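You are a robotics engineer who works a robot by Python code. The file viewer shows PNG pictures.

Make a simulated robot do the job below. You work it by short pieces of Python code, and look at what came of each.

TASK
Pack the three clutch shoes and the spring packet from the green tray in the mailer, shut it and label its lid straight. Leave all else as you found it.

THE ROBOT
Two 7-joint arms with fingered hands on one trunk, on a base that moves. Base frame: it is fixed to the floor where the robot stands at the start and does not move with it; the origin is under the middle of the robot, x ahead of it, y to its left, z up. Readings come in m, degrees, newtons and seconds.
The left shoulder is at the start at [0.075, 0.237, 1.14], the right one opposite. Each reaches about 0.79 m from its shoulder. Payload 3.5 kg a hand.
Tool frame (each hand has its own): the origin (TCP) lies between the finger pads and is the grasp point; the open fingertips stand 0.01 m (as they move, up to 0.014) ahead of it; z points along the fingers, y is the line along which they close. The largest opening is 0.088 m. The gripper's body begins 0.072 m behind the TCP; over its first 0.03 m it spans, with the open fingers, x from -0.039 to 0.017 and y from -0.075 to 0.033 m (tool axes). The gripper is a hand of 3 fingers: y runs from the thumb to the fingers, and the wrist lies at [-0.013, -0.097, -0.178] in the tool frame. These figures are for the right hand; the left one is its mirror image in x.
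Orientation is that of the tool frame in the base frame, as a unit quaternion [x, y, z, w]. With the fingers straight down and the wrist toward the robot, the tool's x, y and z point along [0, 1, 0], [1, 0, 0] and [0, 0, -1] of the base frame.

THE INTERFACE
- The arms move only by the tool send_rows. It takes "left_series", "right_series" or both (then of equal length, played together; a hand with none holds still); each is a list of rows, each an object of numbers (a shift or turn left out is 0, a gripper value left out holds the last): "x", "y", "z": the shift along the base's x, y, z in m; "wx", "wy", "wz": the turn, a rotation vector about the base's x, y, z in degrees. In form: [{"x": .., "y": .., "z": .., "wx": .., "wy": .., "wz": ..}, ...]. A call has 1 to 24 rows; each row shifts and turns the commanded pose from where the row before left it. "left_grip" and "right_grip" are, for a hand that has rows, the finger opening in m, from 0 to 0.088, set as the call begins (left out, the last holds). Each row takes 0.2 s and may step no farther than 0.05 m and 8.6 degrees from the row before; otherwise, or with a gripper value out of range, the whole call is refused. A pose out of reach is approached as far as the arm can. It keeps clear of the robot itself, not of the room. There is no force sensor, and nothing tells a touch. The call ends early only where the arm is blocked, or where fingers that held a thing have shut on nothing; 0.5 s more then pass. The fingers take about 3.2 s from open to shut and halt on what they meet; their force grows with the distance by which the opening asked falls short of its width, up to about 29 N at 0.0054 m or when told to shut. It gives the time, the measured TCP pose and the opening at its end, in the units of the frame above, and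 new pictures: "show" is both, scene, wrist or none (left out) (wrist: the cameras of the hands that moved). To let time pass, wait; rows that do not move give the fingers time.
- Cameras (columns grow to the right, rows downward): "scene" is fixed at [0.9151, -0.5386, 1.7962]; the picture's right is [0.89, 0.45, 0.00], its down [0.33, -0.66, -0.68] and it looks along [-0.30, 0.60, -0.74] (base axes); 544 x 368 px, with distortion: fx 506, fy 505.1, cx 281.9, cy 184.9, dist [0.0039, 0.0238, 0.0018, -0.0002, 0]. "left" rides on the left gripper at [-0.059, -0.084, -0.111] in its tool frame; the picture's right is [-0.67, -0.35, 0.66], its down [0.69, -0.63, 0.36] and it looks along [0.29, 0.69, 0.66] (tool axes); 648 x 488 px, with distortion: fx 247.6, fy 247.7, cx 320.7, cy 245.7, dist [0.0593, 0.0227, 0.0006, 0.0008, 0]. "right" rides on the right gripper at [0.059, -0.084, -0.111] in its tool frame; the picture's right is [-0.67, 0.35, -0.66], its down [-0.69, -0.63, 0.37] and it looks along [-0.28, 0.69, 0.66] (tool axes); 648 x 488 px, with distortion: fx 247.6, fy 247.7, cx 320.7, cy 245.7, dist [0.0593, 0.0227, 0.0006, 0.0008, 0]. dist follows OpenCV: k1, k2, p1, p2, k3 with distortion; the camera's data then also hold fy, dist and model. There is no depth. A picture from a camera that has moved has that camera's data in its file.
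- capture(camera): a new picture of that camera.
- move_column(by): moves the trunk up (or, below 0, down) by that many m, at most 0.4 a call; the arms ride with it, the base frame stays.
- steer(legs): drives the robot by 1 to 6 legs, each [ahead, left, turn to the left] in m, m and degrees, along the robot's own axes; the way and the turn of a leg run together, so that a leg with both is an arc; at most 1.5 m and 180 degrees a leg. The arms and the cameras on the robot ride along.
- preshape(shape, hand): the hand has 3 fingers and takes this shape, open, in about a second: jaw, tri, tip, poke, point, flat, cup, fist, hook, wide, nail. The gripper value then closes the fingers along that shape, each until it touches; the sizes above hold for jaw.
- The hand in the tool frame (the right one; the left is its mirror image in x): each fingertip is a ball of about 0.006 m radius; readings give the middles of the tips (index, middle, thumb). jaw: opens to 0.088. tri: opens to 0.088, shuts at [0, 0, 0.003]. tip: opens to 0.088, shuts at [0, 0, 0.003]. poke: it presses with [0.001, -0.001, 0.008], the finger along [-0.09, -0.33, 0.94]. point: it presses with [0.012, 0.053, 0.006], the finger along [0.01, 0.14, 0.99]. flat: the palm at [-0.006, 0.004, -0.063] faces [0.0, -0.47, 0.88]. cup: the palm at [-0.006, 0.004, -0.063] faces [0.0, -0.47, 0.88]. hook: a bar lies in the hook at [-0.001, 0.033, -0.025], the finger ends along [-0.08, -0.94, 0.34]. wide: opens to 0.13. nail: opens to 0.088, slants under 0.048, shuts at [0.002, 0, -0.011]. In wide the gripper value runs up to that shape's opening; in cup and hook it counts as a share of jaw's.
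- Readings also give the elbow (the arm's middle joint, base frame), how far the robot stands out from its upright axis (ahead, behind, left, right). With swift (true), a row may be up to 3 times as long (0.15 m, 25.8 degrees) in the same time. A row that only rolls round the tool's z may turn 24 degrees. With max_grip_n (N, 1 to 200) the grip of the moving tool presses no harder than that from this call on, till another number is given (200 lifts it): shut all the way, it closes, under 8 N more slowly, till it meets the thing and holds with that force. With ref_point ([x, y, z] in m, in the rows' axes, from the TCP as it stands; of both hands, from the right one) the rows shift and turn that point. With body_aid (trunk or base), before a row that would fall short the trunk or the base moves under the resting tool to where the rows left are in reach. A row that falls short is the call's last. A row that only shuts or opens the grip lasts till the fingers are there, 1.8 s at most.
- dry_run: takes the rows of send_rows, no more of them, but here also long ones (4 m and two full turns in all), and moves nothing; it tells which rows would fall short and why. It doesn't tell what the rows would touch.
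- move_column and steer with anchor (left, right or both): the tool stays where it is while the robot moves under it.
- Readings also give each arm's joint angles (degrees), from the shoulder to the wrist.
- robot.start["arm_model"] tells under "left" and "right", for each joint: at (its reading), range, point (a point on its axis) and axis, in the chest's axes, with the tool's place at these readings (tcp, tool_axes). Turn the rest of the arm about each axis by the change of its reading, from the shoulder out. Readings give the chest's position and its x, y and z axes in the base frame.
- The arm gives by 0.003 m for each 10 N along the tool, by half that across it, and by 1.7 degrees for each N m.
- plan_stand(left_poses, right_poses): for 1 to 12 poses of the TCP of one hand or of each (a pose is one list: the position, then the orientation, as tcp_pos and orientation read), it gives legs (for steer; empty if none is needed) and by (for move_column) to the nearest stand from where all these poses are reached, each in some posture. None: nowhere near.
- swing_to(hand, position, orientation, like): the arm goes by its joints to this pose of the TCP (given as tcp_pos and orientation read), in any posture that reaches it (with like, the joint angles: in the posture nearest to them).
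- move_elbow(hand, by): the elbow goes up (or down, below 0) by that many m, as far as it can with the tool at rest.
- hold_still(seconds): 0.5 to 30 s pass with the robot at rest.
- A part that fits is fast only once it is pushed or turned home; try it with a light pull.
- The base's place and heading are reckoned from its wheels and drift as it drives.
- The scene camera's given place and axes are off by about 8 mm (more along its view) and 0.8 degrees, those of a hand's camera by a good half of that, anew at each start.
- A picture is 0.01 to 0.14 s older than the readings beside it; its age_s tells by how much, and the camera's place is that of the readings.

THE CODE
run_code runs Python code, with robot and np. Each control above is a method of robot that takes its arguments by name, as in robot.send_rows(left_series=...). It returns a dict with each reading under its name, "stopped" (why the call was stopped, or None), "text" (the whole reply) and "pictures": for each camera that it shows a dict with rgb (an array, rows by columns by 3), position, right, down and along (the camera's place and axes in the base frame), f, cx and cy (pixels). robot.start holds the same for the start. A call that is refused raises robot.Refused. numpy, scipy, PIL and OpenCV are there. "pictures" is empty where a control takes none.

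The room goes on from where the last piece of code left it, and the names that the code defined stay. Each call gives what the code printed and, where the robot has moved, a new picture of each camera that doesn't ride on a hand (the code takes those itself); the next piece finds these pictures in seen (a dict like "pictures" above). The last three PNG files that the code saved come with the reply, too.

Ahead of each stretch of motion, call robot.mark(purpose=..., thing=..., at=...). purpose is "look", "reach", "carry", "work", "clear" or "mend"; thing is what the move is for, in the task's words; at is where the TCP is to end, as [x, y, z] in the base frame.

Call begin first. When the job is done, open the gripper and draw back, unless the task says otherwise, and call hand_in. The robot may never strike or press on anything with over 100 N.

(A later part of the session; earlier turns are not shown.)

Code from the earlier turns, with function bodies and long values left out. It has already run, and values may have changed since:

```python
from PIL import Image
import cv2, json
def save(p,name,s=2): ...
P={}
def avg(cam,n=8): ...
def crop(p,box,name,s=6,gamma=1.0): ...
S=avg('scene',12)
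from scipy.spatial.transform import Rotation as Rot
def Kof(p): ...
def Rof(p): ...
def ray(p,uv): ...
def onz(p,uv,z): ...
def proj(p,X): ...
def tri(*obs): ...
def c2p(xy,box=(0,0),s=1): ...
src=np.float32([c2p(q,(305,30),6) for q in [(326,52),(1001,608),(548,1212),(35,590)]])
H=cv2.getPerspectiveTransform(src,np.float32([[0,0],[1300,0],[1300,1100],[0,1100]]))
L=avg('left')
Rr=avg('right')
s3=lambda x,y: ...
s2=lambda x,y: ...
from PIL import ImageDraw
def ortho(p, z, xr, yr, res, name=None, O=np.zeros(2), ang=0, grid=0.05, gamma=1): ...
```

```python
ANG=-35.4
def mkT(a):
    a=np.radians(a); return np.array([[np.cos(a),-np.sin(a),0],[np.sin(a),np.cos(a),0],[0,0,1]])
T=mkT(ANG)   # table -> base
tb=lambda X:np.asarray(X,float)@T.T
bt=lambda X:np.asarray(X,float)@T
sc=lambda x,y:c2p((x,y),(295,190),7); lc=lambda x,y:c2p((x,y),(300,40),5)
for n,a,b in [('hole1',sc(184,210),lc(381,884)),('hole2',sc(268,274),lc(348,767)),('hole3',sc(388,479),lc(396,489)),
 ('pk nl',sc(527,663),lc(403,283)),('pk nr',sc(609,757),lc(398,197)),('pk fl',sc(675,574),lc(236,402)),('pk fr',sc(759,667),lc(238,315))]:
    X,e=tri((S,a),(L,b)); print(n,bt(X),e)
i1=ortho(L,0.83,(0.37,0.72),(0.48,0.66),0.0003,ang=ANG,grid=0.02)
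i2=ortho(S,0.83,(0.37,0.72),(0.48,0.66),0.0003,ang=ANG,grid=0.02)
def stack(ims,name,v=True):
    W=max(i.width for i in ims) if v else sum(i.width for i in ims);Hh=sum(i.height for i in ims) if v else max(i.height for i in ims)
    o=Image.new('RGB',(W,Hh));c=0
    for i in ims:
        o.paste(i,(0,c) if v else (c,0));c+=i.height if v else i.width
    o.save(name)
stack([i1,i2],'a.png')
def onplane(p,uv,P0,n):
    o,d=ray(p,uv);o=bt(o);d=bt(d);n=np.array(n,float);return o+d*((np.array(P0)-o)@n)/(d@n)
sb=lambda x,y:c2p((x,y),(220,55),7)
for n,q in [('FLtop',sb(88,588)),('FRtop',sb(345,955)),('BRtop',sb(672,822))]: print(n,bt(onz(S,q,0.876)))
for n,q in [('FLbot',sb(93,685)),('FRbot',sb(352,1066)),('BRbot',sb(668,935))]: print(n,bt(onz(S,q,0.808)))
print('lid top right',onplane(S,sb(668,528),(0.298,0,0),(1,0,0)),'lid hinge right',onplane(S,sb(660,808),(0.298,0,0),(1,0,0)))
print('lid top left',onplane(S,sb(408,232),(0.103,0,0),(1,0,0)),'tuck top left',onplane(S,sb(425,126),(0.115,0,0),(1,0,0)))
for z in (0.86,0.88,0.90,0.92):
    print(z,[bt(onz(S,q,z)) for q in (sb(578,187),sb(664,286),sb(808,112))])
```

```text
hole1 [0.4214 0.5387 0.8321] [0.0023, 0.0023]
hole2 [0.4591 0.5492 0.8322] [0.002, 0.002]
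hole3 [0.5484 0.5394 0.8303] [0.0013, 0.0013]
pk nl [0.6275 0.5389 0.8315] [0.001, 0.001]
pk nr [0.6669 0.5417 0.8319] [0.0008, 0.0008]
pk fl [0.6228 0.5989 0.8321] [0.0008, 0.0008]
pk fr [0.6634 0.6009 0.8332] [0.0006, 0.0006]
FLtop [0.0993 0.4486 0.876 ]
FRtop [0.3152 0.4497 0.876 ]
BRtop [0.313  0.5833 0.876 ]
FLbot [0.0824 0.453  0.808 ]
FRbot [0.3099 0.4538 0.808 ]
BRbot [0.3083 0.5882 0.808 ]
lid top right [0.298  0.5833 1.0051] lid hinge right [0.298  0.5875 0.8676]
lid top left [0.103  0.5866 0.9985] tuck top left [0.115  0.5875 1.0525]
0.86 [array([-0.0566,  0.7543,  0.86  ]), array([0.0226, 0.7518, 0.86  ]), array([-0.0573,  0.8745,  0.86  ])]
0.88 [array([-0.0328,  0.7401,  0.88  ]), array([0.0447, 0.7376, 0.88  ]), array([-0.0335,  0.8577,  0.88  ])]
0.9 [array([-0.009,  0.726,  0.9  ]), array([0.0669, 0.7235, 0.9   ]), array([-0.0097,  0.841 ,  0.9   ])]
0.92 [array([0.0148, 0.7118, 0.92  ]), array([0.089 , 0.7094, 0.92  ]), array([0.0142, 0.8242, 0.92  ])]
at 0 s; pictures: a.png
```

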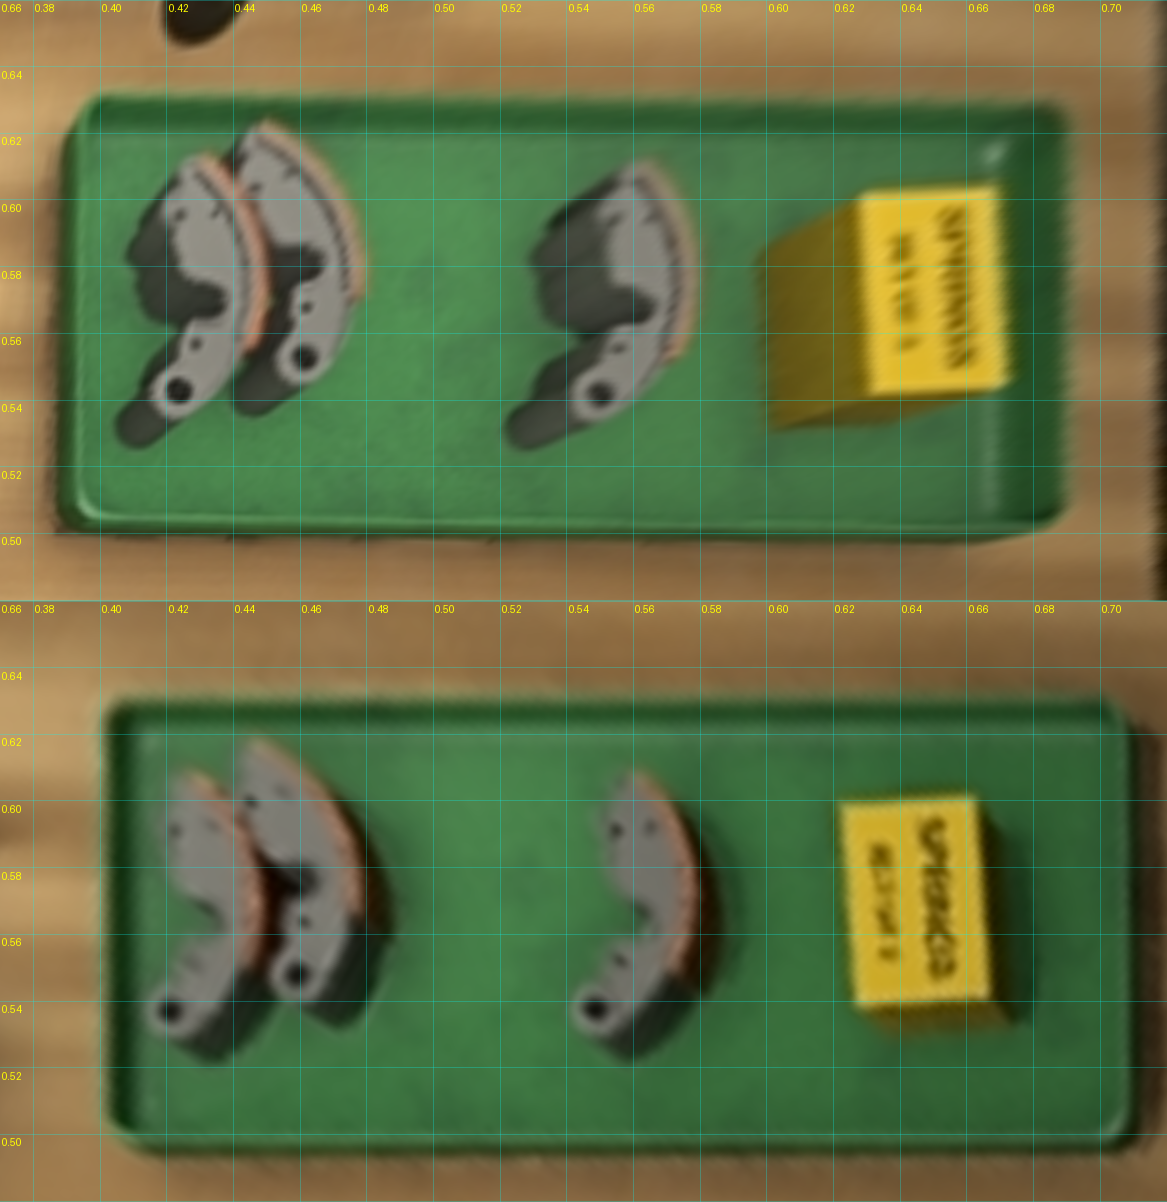

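```python
from scipy.optimize import least_squares
from scipy.spatial.transform import Slerp
from scipy.ndimage import gaussian_filter1d
AM=robot.start['arm_model']; ST=dict(robot.start)
def upd(r):
    for k,v in r.items():
        if k!='pictures': ST[k]=v
    if r.get('stopped'): print('STOPPED:',r['stopped'])
    return r
def pose(h): return np.array(ST[h+'_tcp_pos'],float),Rot.from_quat(ST[h+'_orientation'])
def fk(h,q):
    m=AM[h];R=np.eye(3);t=np.zeros(3);pts=[]
    for i in range(7):
        p=np.array(m['point'][i]);a=np.array(m['axis'][i]);pts.append(R@p+t)
        Ri=Rot.from_rotvec(a*np.radians(q[i]-m['at'][i])).as_matrix()
        t=t+R@(p-Ri@p);R=R@Ri
    return R@np.array(m['tcp'])+t,R@np.array(m['tool_axes']).T,np.array(pts)
def chest(): return np.array(ST['chest position']),np.array(ST['chest axes']).T
def ik(h,p,R,q0=None,ch=None):
    c,C=ch or chest();q0=np.array(ST[h+'_joint angles'] if q0 is None else q0,float);rg=np.array(AM[h]['range'])
    def f(q):
        pp,RR,_=fk(h,q);return np.r_[(C@pp+c-p)*1000,np.degrees(Rot.from_matrix(C@RR@R.as_matrix().T).as_rotvec())*3,(q-q0)*0.01]
    s=least_squares(f,np.clip(q0,rg[:,0]+1.1,rg[:,1]-1.1),bounds=(rg[:,0]+1,rg[:,1]-1))
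    return s.x,np.linalg.norm(s.fun[:6]),fk(h,s.x)[2]@C.T+c
R0=Rot.from_matrix(np.array([[0,1,0],[1,0,0],[0,0,-1.]]).T)
def Rz(a): return Rot.from_euler('z',a,degrees=True)
def ori(yaw=0,pitch=0,roll=0,head=None):
    # yaw: to the left of table-forward; pitch: fingers swing from straight down toward tool y; roll about the heading
    head=ANG+90 if head is None else head
    return Rz(head+yaw)*Rot.from_euler('x',roll,degrees=True)*Rot.from_euler('y',-pitch,degrees=True)*R0
def dense(p0,r0,wps,v,w,sm):
    ps=[p0]+[np.array(x[0],float) for x in wps];rs=[r0]
    for x in wps: rs.append(x[1] if x[1] is not None else rs[-1])
    t=[0]
    for i in range(1,len(ps)):
        vi=wps[i-1][2] if len(wps[i-1])>2 else v
        t.append(t[-1]+max(np.linalg.norm(ps[i]-ps[i-1])/vi,np.degrees((rs[i]*rs[i-1].inv()).magnitude())/w,1e-3))
    return np.array(t),np.array(ps),Rot.concatenate(rs)
def sample(t,ps,rs,n,sm):
    tt=np.linspace(0,t[-1],n+1);Pn=np.stack([np.interp(tt,t,ps[:,k]) for k in range(3)],1)
    Q=Slerp(t,rs)(np.clip(tt,0,t[-1])).as_quat()
    for i in range(1,len(Q)):
        if Q[i]@Q[i-1]<0: Q[i]*=-1
    A=np.c_[Pn,Q]
    for _ in range(sm): A=np.r_[A[:1],(A[1:]+A[:-1])/2,A[-1:]]
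    return A[:,:3],Rot.from_quat(A[:,3:])
def torows(Pn,Rn):
    rows=[]
    for i in range(1,len(Pn)):
        d=Pn[i]-Pn[i-1];w=np.degrees((Rn[i]*Rn[i-1].inv()).as_rotvec())
        rows.append(dict(zip(['x','y','z','wx','wy','wz'],[float(x) for x in np.r_[d,w]])))
    return rows
def plan(left=None,right=None,v=0.04,w=8.0,sm=1):
    D={h:dense(*pose(h),wp,v,w,sm) for h,wp in (('left',left),('right',right)) if wp}
    n=max(1,int(np.ceil(max(d[0][-1] for d in D.values())-1e-6)))
    return {h+'_series':torows(*sample(*d,n,sm)) for h,d in D.items()}
def state():
    for h in ('left','right'):
        p,r=pose(h);print(h,'tcp(t)',bt(p),'y',bt(r.apply([0,1,0])).round(3),'z',bt(r.apply([0,0,1])).round(3),'open',ST[h+'_opening'],'q',ST[h+'_joint angles'],'elb',bt(ST[h+'_elbow']).round(3))
def go(left=None,right=None,v=0.04,w=8.0,sm=1,dry=False,quiet=False,**kw):
    s=plan(left,right,v,w,sm);n=len(next(iter(s.values())))
    if dry:
        if n>24: s=plan(left and [x[:2] for x in left],right and [x[:2] for x in right],v*n/20,w*n/20,sm)
        print(n,'rows;',robot.dry_run(**s)['text']);return
    for i in range(0,n,24):
        r=upd(robot.send_rows(**{k:x[i:i+24] for k,x in s.items()},**kw))
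        if r.get('stopped'): break
    if not quiet: state()
    return r
def mark(purpose,thing,at): robot.mark(purpose=purpose,thing=thing,at=[round(float(x),4) for x in at])
WL=[(np.array([0.37,0.22,0.98]),ori(-40,head=0))];WR=[(np.array([0.50,-0.37,0.95]),ori(90,head=0))]
go(WL,WR,dry=True)
print(ik('left',*WL[0]));print(ik('right',*WR[0]))
def planeview(p,O,e1,e2,xr,yr,res,grid=0.02,gamma=1):
    xs=np.arange(xr[0],xr[1],res);ys=np.arange(yr[1],yr[0],-res);X,Y=np.meshgrid(xs,ys)
    W=np.array(O)+X[...,None]*np.array(e1)+Y[...,None]*np.array(e2)
    uv=proj(p,tb(W.reshape(-1,3))).reshape(X.shape+(2,)).astype(np.float32)
    a=cv2.remap(p['rgb'],uv[...,0],uv[...,1],cv2.INTER_CUBIC);a=(255*(a/255.)**gamma).astype(np.uint8)
    im=Image.fromarray(a);d=ImageDraw.Draw(im,'RGBA')
    if grid:
        for g in np.arange(np.ceil(xr[0]/grid)*grid,xr[1],grid):
            c=(g-xr[0])/res;d.line([(c,0),(c,im.height)],fill=(0,255,255,50));d.text((c+2,2),'%.2f'%g,fill=(255,255,0))
        for g in np.arange(np.ceil(yr[0]/grid)*grid,yr[1],grid):
            c=(yr[1]-g)/res;d.line([(0,c),(im.width,c)],fill=(0,255,255,50));d.text((2,c+2),'%.2f'%g,fill=(255,255,0))
    return im
planeview(S,(0,0.586,0),(1,0,0),(0,0,1),(0.02,0.38),(0.84,1.08),0.0003,gamma=0.7).save('a.png')
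```

```text
13 rows; right hand would fall short: row 6, 7, 8, 9, 10, 11, 12, 13 (row 6: joint 7 at its end (1 is at the shoulder); short by 0.006 m and 2.0 degrees; another posture of the arm reaches the last pose; with body_aid the robot looks for a place from which the rows are in reach)
left fingertips at the last pose, as now bent (base frame): [[0.403, 0.185, 0.981], [0.412, 0.195, 0.98], [0.33, 0.253, 0.982]]
right fingertips at the last pose, as now bent (base frame): [[0.494, -0.32, 0.949], [0.508, -0.319, 0.948], [0.499, -0.419, 0.95]]
(array([ 39.5135,  95.1331, -25.521 , 143.    ,  97.3189, -62.1734,  44.427 ]), np.float64(0.01384711887258267), array([[0.0564, 0.1731, 1.1313],
       [0.0696, 0.2392, 1.1337],
       [0.0833, 0.3278, 1.1439],
       [0.1438, 0.5302, 1.1696],
       [0.2123, 0.4631, 1.1681],
       [0.304 , 0.2919, 1.1578],
       [0.3293, 0.2707, 1.1139]]))
(array([ 120.3308,   73.6775, -146.    ,   76.7495, -163.    ,  -76.1859,  -91.0125]), np.float64(0.5671335755708565), array([[ 0.0564, -0.173 ,  1.1313],
       [ 0.0777, -0.2315,  1.157 ],
       [ 0.1274, -0.296 ,  1.1962],
       [ 0.2641, -0.442 ,  1.2685],
       [ 0.351 , -0.4646,  1.2347],
       [ 0.5131, -0.4674,  1.1275],
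       [ 0.5131, -0.4342,  1.0837]]))
at 0 s; pictures: scene, a.png
```

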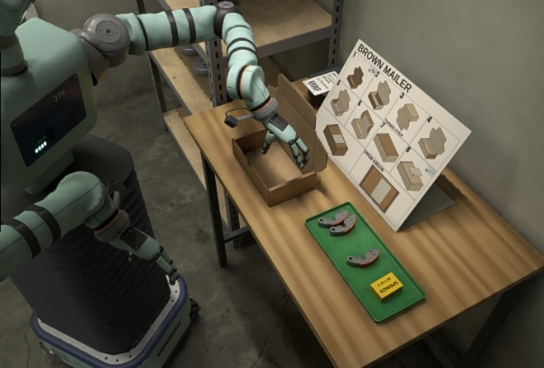

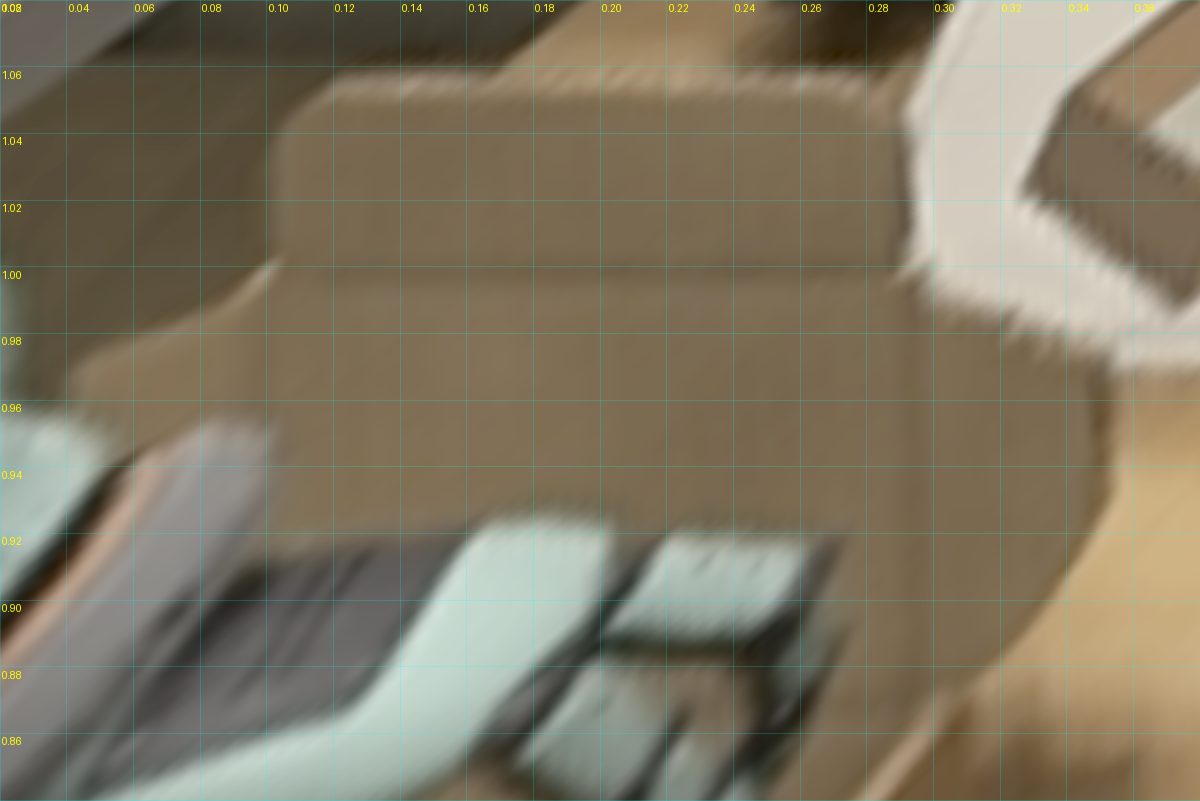

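```python
c0,C0=np.array(robot.start['chest position']),np.array(robot.start['chest axes']).T
Hd=Rz(ANG+90).as_matrix(); chF=(Hd@c0+tb([0.2,0.05,0]),Hd@C0)
rng=np.random.default_rng(0)
def allik(h,p,R,ch,n=25):
    rg=np.array(AM[h]['range']);out=[]
    for _ in range(n):
        q0=np.r_[65,60,-50,100,rng.uniform(rg[4:,0],rg[4:,1])]
        q,e,pts=ik(h,p,R,q0,ch)
        if e<0.5:
            q,e,pts=ik(h,p,R,np.r_[65,60,-50,100,q[4:]],ch)
            if e<0.5 and not any(np.abs(q-o[0])[4:].max()<60 for o in out): out.append((q,pts))
    return out
for n,p,R in [('pre',(0.567,0.55,0.95),ori(90)),('shoe3',(0.567,0.57,0.825),ori(90)),('pl',(0.15,0.525,0.825),ori(90)),('pk',(0.645,0.57,0.825),ori(0)),('pkpl',(0.265,0.52,0.825),ori(0)),('flap',(0.38,0.6,0.9),ori(90,45)),('tuck',(0.28,0.6,1.0),ori(90,45)),('in',(0.23,0.42,0.88),ori(45,45))]:
    for q,pts in allik('right',tb(p),R,chF): print(n,q.round(),bt(pts[3]).round(2))
for n,p,R in [('flap',(0.02,0.6,0.9),ori(-90,45)),('label',(0.03,0.73,0.9),ori(0,90)),('labelflip',(0.03,0.73,0.9),ori(0,90,180)),('labelflip2',(0.2,0.46,0.89),ori(0,90,180)),('in',(0.17,0.42,0.88),ori(-45,45))]:
    for q,pts in allik('left',tb(p),R,chF): print('L',n,q.round(),bt(pts[3]).round(2))
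```

```text
pre [ 62.  79. -51.  78. 156. -98. -51.] [0.7  0.28 1.13]
pre [ 54.  74. -34.  77. -97. 107.  70.] [0.7  0.28 1.1 ]
shoe3 [ 60.  68. -63.  64. -78.  86.  61.] [0.67 0.31 1.08]
shoe3 [ 54.  65. -49.  64. 145. -92. -64.] [0.67 0.3  1.06]
shoe3 [ 45.  29.  23.  63. 163. 156.  18.] [0.56 0.32 0.94]
shoe3 [  95.   65. -132.   64. -163.  -70. -100.] [0.63 0.36 1.18]
pl [ 114.   23. -130.   84. -163.  -20.  -86.] [0.41 0.42 1.21]
pl [ 65.  26. -57.  84.  98. -72. -11.] [0.49 0.39 1.  ]
pl [  69.   28.  -64.   85. -115.   66.  132.] [0.5  0.4  1.02]
pl [ 43. -14.  -3.  83. 163. 125.  76.] [0.34 0.28 0.9 ]
pk [ 44.  87. -58.  96.  73. -38.  47.] [0.72 0.22 1.12]
pk [  47.   87.  -62.   96. -126.   36. -151.] [0.72 0.22 1.13]
pk [  18.   57.   -2.   95. -150.   74.  171.] [0.69 0.19 0.97]
pk [ 31.  16.  38.  96. 163. 109. 118.] [0.52 0.25 0.88]
pkpl [  52.   34.  -57.  115.  163.  113. -143.] [0.55 0.34 0.96]
pkpl [  65.   41.  -71.  115.   61. -104.  120.] [0.56 0.38 1.02]
pkpl [  98.   41. -108.  115. -163.   79.  -87.] [0.51 0.42 1.17]
flap [ 49.  42. -25.  59. 163. -97. -60.] [0.6  0.33 0.98]
flap [  72.   57.  -86.   60. -149.  -85.  -92.] [0.62 0.36 1.09]
flap [ 58.  52. -54.  60. -46.  87.  53.] [0.62 0.34 1.03]
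tuck [ 77.  58. -73.  78. -21.  62.  65.] [0.62 0.37 1.11]
tuck [ 61.  48. -41.  77. 163. -70. -59.] [0.6  0.36 1.04]
tuck [  91.   59.  -97.   78. -145.  -64.  -95.] [0.6  0.38 1.16]
in [  43.   58.  -79.  137.  123.   52. -102.] [0.66 0.27 0.99]
in [ 42.  58. -77. 137. -29. -52. 104.] [0.66 0.27 0.99]
in [ 10.  40. -43. 136.   2. -32.  44.] [0.62 0.14 0.89]
L flap [ 49.  43. -27.  59. -74.  96.  61.] [-0.2   0.33  0.98]
L flap [  64.   56.  -69.   60. -163.  -85.  -84.] [-0.23  0.35  1.06]
L flap [ 48.  41. -23.  59. 161. -98. -59.] [-0.19  0.33  0.98]
L label [ 50.  27. -60.  56.  61.  83. -60.] [-0.12  0.33  0.93]
L label [ 49.  26. -57.  56. -74. -81. 168.] [-0.11  0.33  0.93]
L labelflip [ 69.  46. -69.  90.  40. -69. -84.] [-0.18  0.38  1.05]
L labelflip [ 45.  23. -25.  89. 163.  79.  17.] [-0.11  0.32  0.92]
L labelflip2 [ 36.  10. -64. 122. 105. 136.  15.] [-0.05  0.26  0.87]
L labelflip2 [  40.   12.  -66.  122.   33. -139.  -57.] [-0.05  0.28  0.88]
L labelflip2 [ 124.    3. -123.  122. -163.   97.  132.] [0.11 0.39 1.23]
L in [ 31.  54. -65. 137. -25. -44.  90.] [-0.26  0.23  0.96]
L in [  3.  31. -35. 136.  21. -33.  19.] [-0.18  0.11  0.86]
L in [  37.   57.  -72.  137.  127.   48. -107.] [-0.26  0.26  0.98]
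L in [  -8.   10.  -22.  135. -154.   46.  137.] [-0.08  0.04  0.84]
at 0 s; pictures: none, as the robot has not moved
```

```python
print('post foot',[bt(onz(S,s3(*q),0)) for q in [(703,745),(728,740)]])
mark('clear','left arm away from the mailer and the shelf',[0.42,0.24,0.98])
r=upd(robot.move_elbow(hand='left',by=-0.17));state()
go(left=[(np.array([0.42,0.24,0.98]),ori(-15,head=0))],dry=True)
print(ik('left',np.array([0.42,0.24,0.98]),ori(-15,head=0)))
```

```text
post foot [array([-0.1676,  0.508 ,  0.    ]), array([-0.1586,  0.5435,  0.    ])]
left tcp(t) [0.3004 0.5071 0.9469] y [ 0.813  0.582 -0.001] z [ 0.001 -0.004 -1.   ] open 0.0877 q [42.1, 34.7, -7.1, 113.8, 75.4, -128.6, 75.5] elb [-0.012  0.458  0.943]
right tcp(t) [0.4469 0.1345 0.9494] y [ 0.815  0.579 -0.003] z [-0.002 -0.002 -1.   ] open 0.0876 q [90.2, 68.3, -80.5, 135.6, -156.6, 94.7, -114.4] elb [ 0.494 -0.186  1.186]
5 rows; every row is in reach
left fingertips at the last pose, as now bent (base frame): [[0.465, 0.223, 0.981], [0.47, 0.236, 0.98], [0.371, 0.254, 0.981]]
(array([  32.3473,   50.6986,   -1.3811,  137.622 ,  100.4072, -129.2672,   80.7347]), np.float64(0.0015816834695085932), array([[0.0563, 0.1726, 1.1317],
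       [0.0673, 0.2391, 1.1331],
       [0.1001, 0.3055, 1.0815],
       [0.2032, 0.4556, 0.9714],
       [0.2618, 0.4058, 1.0287],
       [0.3297, 0.2773, 1.1578],
       [0.3617, 0.2687, 1.1139]]))
at 1 s; pictures: scene
```

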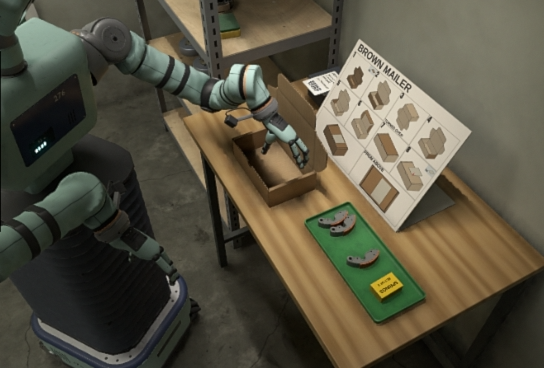

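```python
def leg_to(a,b):
    # a,b: (u,v,heading in table frame)
    th=np.radians(b[2]-a[2]);h=np.radians(a[2]);d=np.array(b[:2])-a[:2]
    d=np.array([np.cos(h)*d[0]+np.sin(h)*d[1],-np.sin(h)*d[0]+np.cos(h)*d[1]])
    A=np.array([[np.sin(th),-(1-np.cos(th))],[1-np.cos(th),np.sin(th)]])/th
    return list(np.linalg.solve(A,d))+[b[2]-a[2]]
def sweep(wp,pts,tip):
    st=np.array(wp[0],float);res=[]
    seg=np.concatenate([np.linspace(pts[i],pts[i+1],8) for i in range(1,6)])
    for a,b in zip(wp[:-1],wp[1:]):
        l=np.array(leg_to(a,b))/50
        for k in range(50):
            h=np.radians(st[2]+l[2]/2);st+=[np.cos(h)*l[0]-np.sin(h)*l[1],np.sin(h)*l[0]+np.cos(h)*l[1],l[2]]
            M=mkT(st[2])[:2,:2];W=seg[:,:2]@M.T+st[:2];t=M@tip+st[:2]
            B=np.array([[.25,.15],[.2,.22],[.25,-.15],[.2,-.22],[-.25,.15],[-.2,.22],[-.25,-.15],[-.2,-.22]])@M.T+st[:2]
            res.append([np.hypot(np.maximum(W[:,0]+0.16,0),np.maximum(0.505-W[:,1],0)).min(),t[1] if t[0]>0 else 0,B[:,0].max(),B[:,1].min()])
    res=np.array(res);return res[:,0].min(),res[:,1].max(),res[:,2].max(),res[:,3].min()
pL=np.array([0.43,0.23,0.955])
q,e,pts=ik('left',pL,ori(-10,head=0));print(q,bt(pts[3]))
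for mid in [(0.1,0,62),(0.12,-0.01,45),(0.14,-0.02,48),(0.14,-0.01,42),(0.13,-0.03,55)]:
    print(mid,sweep([(0,0,35.4),mid,(0.2,0.05,90)],pts,pL[:2]+[0.06,0]))
```

```text
[  31.5026   45.3043   -5.7825  136.7052   91.8521 -131.6516   84.2108] [-0.0854  0.4731  0.9481]
(0.1, 0, 62) (np.float64(0.0663442218386917), np.float64(0.549947788890403), np.float64(0.42080669120664116), np.float64(-0.30236126179964157))
(0.12, -0.01, 45) (np.float64(0.08215350231422974), np.float64(0.5560173300896954), np.float64(0.44577579064753026), np.float64(-0.30708921329207084))
(0.14, -0.02, 48) (np.float64(0.08219442865159025), np.float64(0.5530560822075887), np.float64(0.45432052450870886), np.float64(-0.3158812827127925))
(0.14, -0.01, 42) (np.float64(0.082932205227015), np.float64(0.559029281729458), np.float64(0.45923290539736555), np.float64(-0.3073179850883213))
(0.13, -0.03, 55) (np.float64(0.08111429880853134), np.float64(0.54550303458516), np.float64(0.44119590462152203), np.float64(-0.32141257600794976))
at 1 s; pictures: none, as the robot has not moved
```

```python
mark('clear','left arm away from the mailer and the shelf',pL)
go(left=[(pL,ori(-10,head=0))])
L1=avg('left',4)
pR=np.array([0.50,-0.365,0.92])
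mark('reach','clutch shoe',tb([0.565,0.55,0.92]))
r=upd(robot.swing_to(hand='right',position=list(pR),orientation=list(ori(85,head=0).as_quat()),like=[55,70,-42,78,145,-100,-45]));state()
q,e,pts=ik('left',*pose('left'))
print(sweep([(0,0,35.4),(0.13,-0.03,55),(0.2,0.05,90)],pts,pL[:2]+[0.06,0]),ST['stands out'])
R1=avg('right',4);save(L1,'a.png');save(R1,'b.png')
```

```text
left tcp(t) [0.2154 0.4382 0.9578] y [0.903 0.429 0.001] z [-0.002  0.007 -1.   ] open 0.0877 q [31.6, 43.1, -3.9, 137.5, 94.3, -136.6, 85.7] elb [-0.08   0.469  0.942]
right tcp(t) [0.4467 0.1346 0.95  ] y [ 0.815  0.579 -0.003] z [-0.002 -0.002 -1.   ] open 0.0876 q [90.3, 68.3, -80.4, 135.6, -156.4, 94.7, -114.5] elb [ 0.494 -0.186  1.186]
left tcp(t) [0.2156 0.4384 0.9573] y [0.903 0.429 0.001] z [-0.002  0.007 -1.   ] open 0.0877 q [31.7, 43.2, -3.9, 137.5, 94.6, -136.7, 85.9] elb [-0.079  0.468  0.945]
right tcp(t) [ 0.6201 -0.0068  0.9191] y [-0.505  0.863  0.002] z [-0.001  0.002 -1.   ] open 0.0877 q [50.9, 75.6, -37.6, 80.4, 146.8, -95.3, -45.9] elb [ 0.468 -0.283  1.1  ]
(np.float64(0.09113961636528915), np.float64(0.54550303458516), np.float64(0.44119590462152203), np.float64(-0.32141257600794976)) [0.561, 0.253, 0.501, 0.567]
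at 9 s; pictures: scene, a.png, b.png
```

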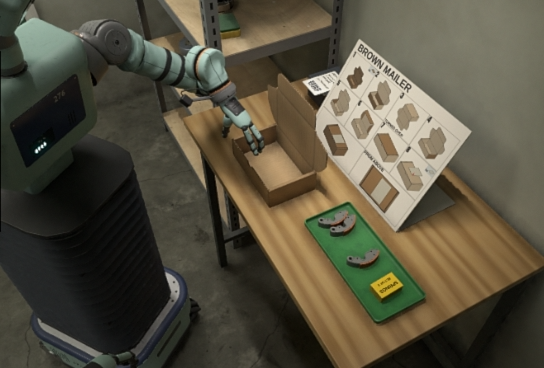

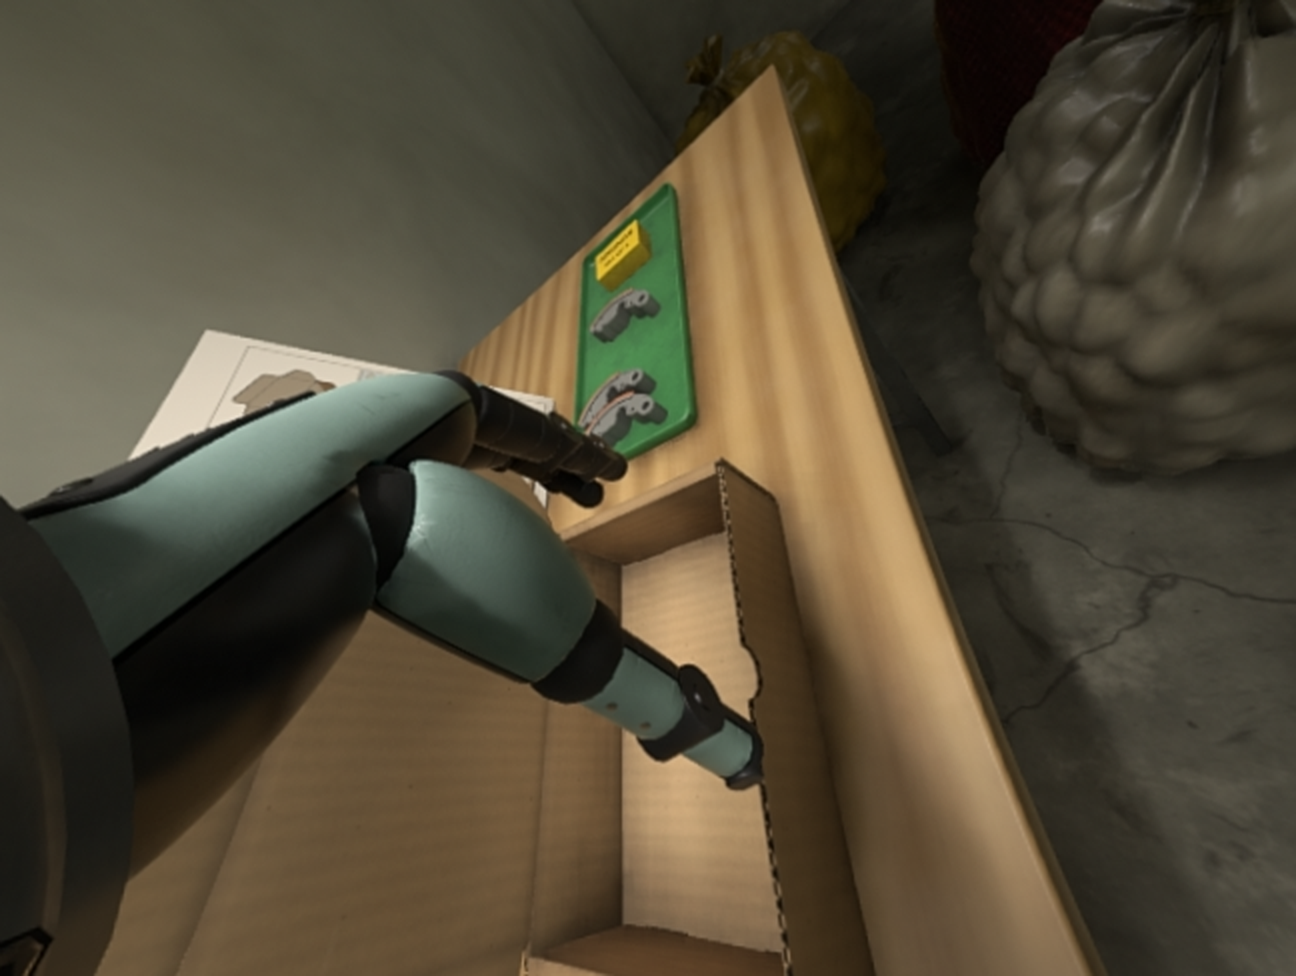

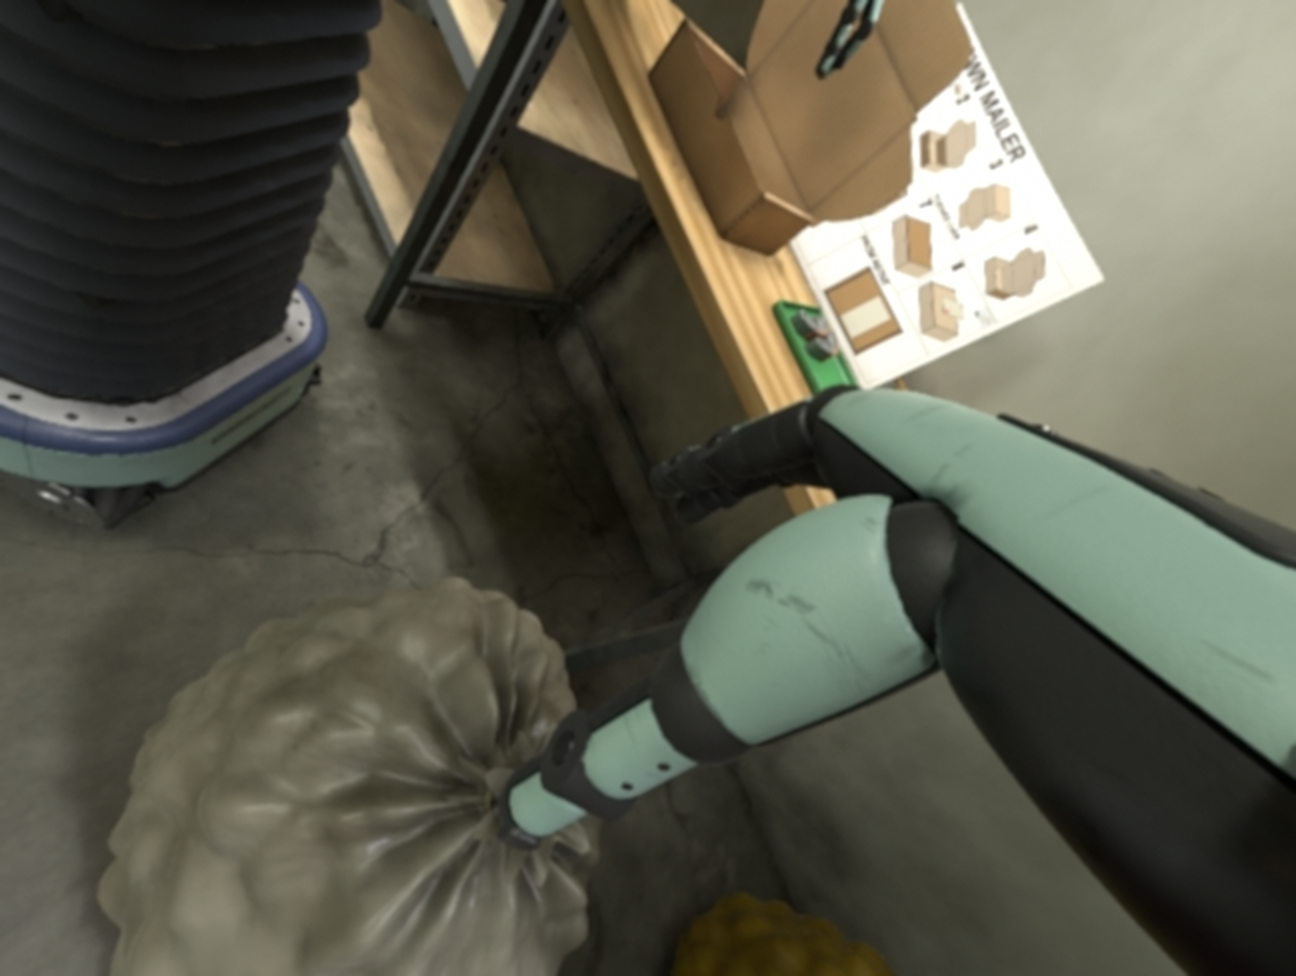

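```python
print('knot',[ (bt(x[0]),x[1]) for x in [tri((Rr,s2(615,628)),(R1,s2(492,800)))]])
for z in (0.02,0.06):
    print('wheel',onz(R1,s2(110,525),z),onz(R1,s2(320,375),z))
print('ring',tri((R1,s2(131,419)),(S,s3(354,1080))))
for z in (0.1,0.2,0.3):
    print(z,[bt(onz(Rr,s2(*q),z))[:2] for q in [(290,700),(330,610),(310,810),(420,845)]],[bt(onz(R1,s2(*q),z))[:2] for q in [(260,625),(360,598),(180,705),(450,578)]])
```

```text
knot [(array([0.7634, 0.0905, 0.5471]), [0.0065, 0.0065])]
wheel [ 0.1982 -0.1884  0.02  ] [0.1892 0.2125 0.02  ]
wheel [ 0.2075 -0.1986  0.06  ] [0.1989 0.1864 0.06  ]
ring (array([ 0.2291, -0.2041,  0.4094]), [0.0022, 0.0022])
0.1 [array([0.5173, 0.1604]), array([0.5879, 0.2745]), array([0.5171, 0.0082]), array([ 0.6372, -0.115 ])] [array([0.4847, 0.0546]), array([0.4941, 0.1818]), array([ 0.55  , -0.0378]), array([0.513 , 0.3329])]
0.2 [array([0.4993, 0.1579]), array([0.5626, 0.2601]), array([0.4991, 0.0215]), array([ 0.6067, -0.0888])] [array([0.4984, 0.0366]), array([0.5069, 0.1502]), array([ 0.5567, -0.0459]), array([0.5237, 0.285 ])]
0.3 [array([0.4813, 0.1553]), array([0.5372, 0.2456]), array([0.4812, 0.0348]), array([ 0.5762, -0.0627])] [array([0.5122, 0.0186]), array([0.5196, 0.1185]), array([ 0.5635, -0.0539]), array([0.5345, 0.2371])]
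at 9 s; pictures: none, as the robot has not moved
```

```python
wp=[(0,0,35.4),(0.11,-0.025,55),(0.18,0.06,90)]
print(sweep(wp,pts,pL[:2]+[0.06,0]))
legs=[[float(x) for x in leg_to(a,b)] for a,b in zip(wp[:-1],wp[1:])];print(legs)
S1=avg('scene',6)
mark('reach','clutch shoe',tb([0.545,0.56,0.92]))
r=upd(robot.steer(legs=legs));state();print(ST['robot x, y, heading'],bt(ST['robot x, y, heading'][:2]+[0]))
L2=avg('left',4);R2=avg('right',4);save(L2,'a.png');save(R2,'b.png')
```

```text
(np.float64(0.08964777330815271), np.float64(0.5542739341180569), np.float64(0.4215781730480732), np.float64(-0.316878504838241))
[[0.06006292799231193, -0.0961367049379378, 19.6], [0.10372050644949117, -0.04184782288104603, 35.0]]
left tcp(t) [-0.046   0.4878  0.9585] y [0.184 0.983 0.   ] z [-0.004  0.001 -1.   ] open 0.0877 q [31.7, 43.2, -3.7, 137.5, 94.6, -136.6, 85.9] elb [-0.242  0.266  0.94 ]
right tcp(t) [0.5512 0.5528 0.9196] y [-0.995  0.097  0.   ] z [ 0.  0. -1.] open 0.0877 q [50.8, 75.6, -37.6, 80.5, 146.8, -95.3, -45.8] elb [0.686 0.27  1.099]
[0.1804, -0.0617, 53.8] [0.1828 0.0542 0.    ]
at 13 s; pictures: scene, a.png, b.png
```

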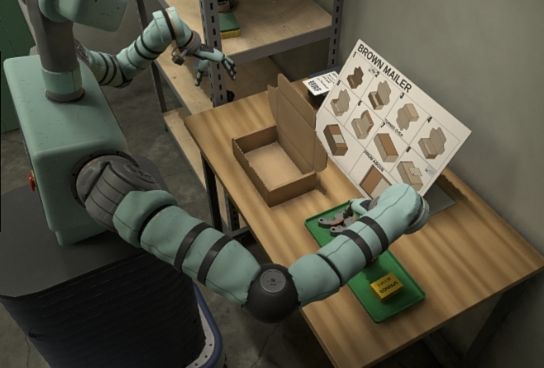

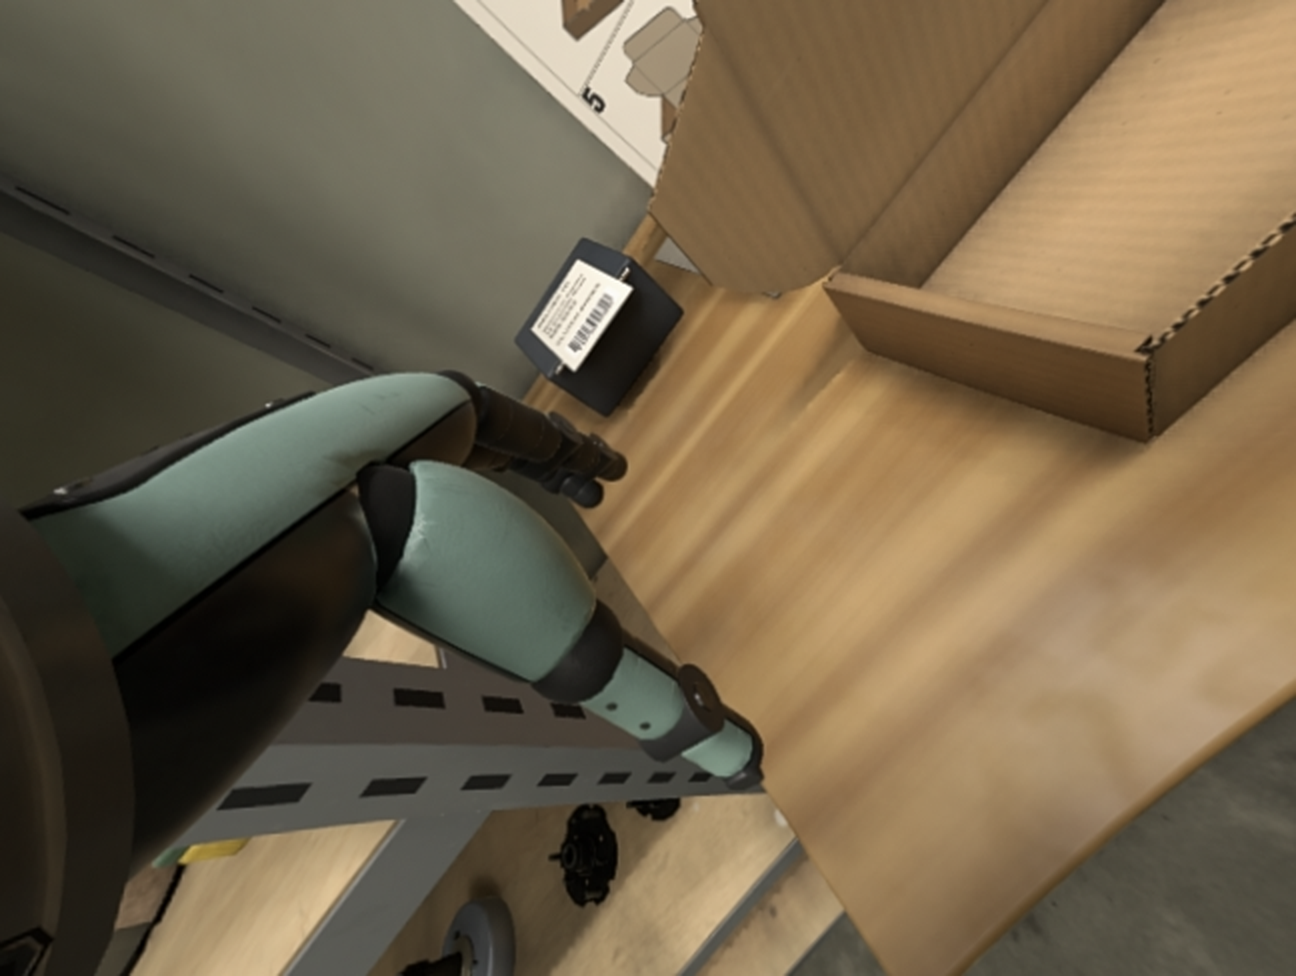

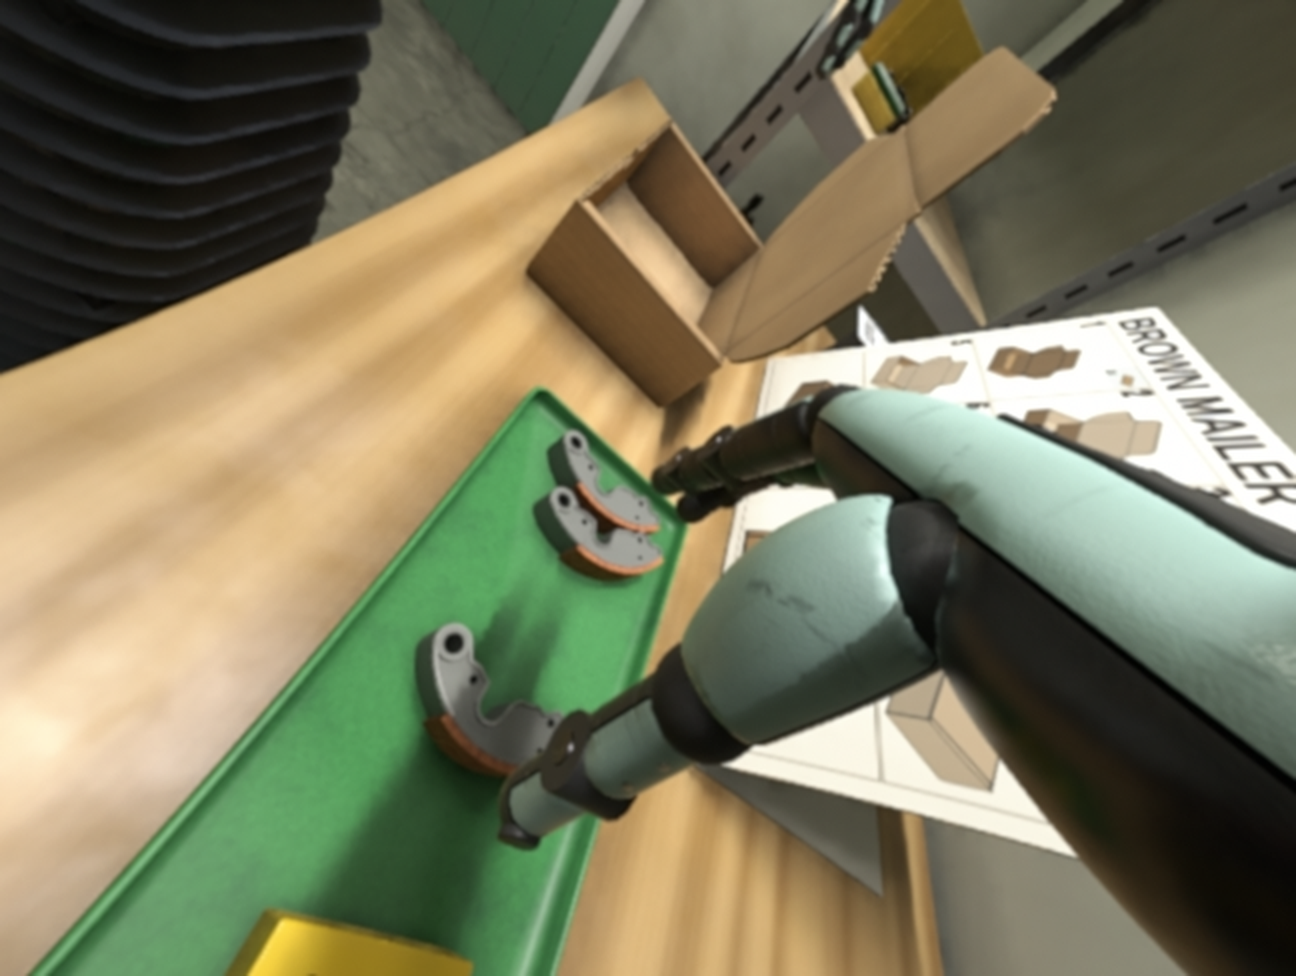

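```python
S2=avg('scene',8)
PIC={'S':S,'S2':S2,'L':L,'L1':L1,'L2':L2,'Rr':Rr,'R1':R1,'R2':R2}
OBS={
'S':{'h1':sc(184,210),'h2':sc(268,274),'h3':sc(388,479),'pnl':sc(527,663),'pnr':sc(609,757),'pfl':sc(675,574),'pfr':sc(759,667),'FRb':sb(352,1066),'FLb':sb(93,685),'BRb':sb(668,935),'FRt':sb(347,958),'BRt':sb(672,822),'FLt':sb(86,588),'shTL':tuple(src[0]),'shTR':tuple(src[1]),'tFL':s3(549,355),'lbFL':sb(578,187),'lbFR':sb(664,286)},
'L':{'h1':lc(381,884),'h2':lc(348,767),'h3':lc(396,489),'pnl':lc(403,283),'pnr':lc(398,197),'pfl':lc(236,402),'pfr':lc(238,315),'FRt':s2(909,590),'BRt':s2(628,604),'shTR':s2(214,263)},
'L1':{'h1':s2(646,406),'h2':s2(635,377),'h3':s2(640,300),'FRt':s2(721,459),'FRb':s2(776,499),'tFR':s2(773,66),'shTR':s2(206,330)},
'L2':{'FLt':s2(1141,356),'FLb':s2(1149,442),'BLt':s2(824,287),'BLb':s2(866,350),'lbFL':s2(574,372),'lbFR':s2(634,286)},
'Rr':{'h3':s2(409,29),'tFR':s2(662,305)},
'R1':{'FLt':s2(686,20),'FLb':s2(649,74),'FRt':s2(767,196),'FRb':s2(722,237),'BRb':s2(771,255),'BRt':s2(811,222),'shTR':s2(1104,279)},
'R2':{'h1':s2(575,442),'h2':s2(564,500),'h3':s2(454,642),'FRt':s2(579,203),'FRb':s2(527,271),'BRb':s2(663,407),'BRt':s2(722,363),'FLt':s2(672,121),'tFL':s2(641,78),'shTL':s2(1158,307),'pnl':s2(279,914)},
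}
def tiles(items,name,r=10,s=9,cols=7,gamma=0.8):
    n=len(items);w=(2*r+1)*s;o=Image.new('RGB',(cols*w,((n+cols-1)//cols)*w))
    for i,(lab,p,uv) in enumerate(items):
        g=(np.arange(w)+.5)/s-r-.5;X,Y=np.meshgrid(g+uv[0],g+uv[1])
        a=cv2.remap(p['rgb'],X.astype(np.float32),Y.astype(np.float32),cv2.INTER_CUBIC).astype(float)
        a=(a-a.min())/(a.max()-a.min()+1e-6);im=Image.fromarray((255*a**gamma).astype(np.uint8));d=ImageDraw.Draw(im);c=w/2
        for x in ([c-14,c,c-4,c],[c+4,c,c+14,c],[c,c-14,c,c-4],[c,c+4,c,c+14]): d.line(x,fill=(255,0,0))
        d.text((3,3),lab,fill=(0,255,255));d.rectangle([0,0,w-1,w-1],outline=(0,0,0));o.paste(im,((i%cols)*w,(i//cols)*w))
    o.save(name)
it=[(k+' '+n,PIC[k],uv) for k in OBS for n,uv in OBS[k].items()]
tiles(it[:35],'a.png');tiles(it[35:],'b.png')
it=[]
for h,p in (('left',L2),('right',R2)):
    pp,rr=pose(h)
    for n,t in zip('imt',ST[h+'_fingertips']): it.append((h+n,p,proj(p,pp+rr.apply(t))[0]))
tiles(it,'c.png',r=22,s=8,cols=3,gamma=0.6)
```

```text
at 13 s; pictures: a.png, b.png, c.png
```

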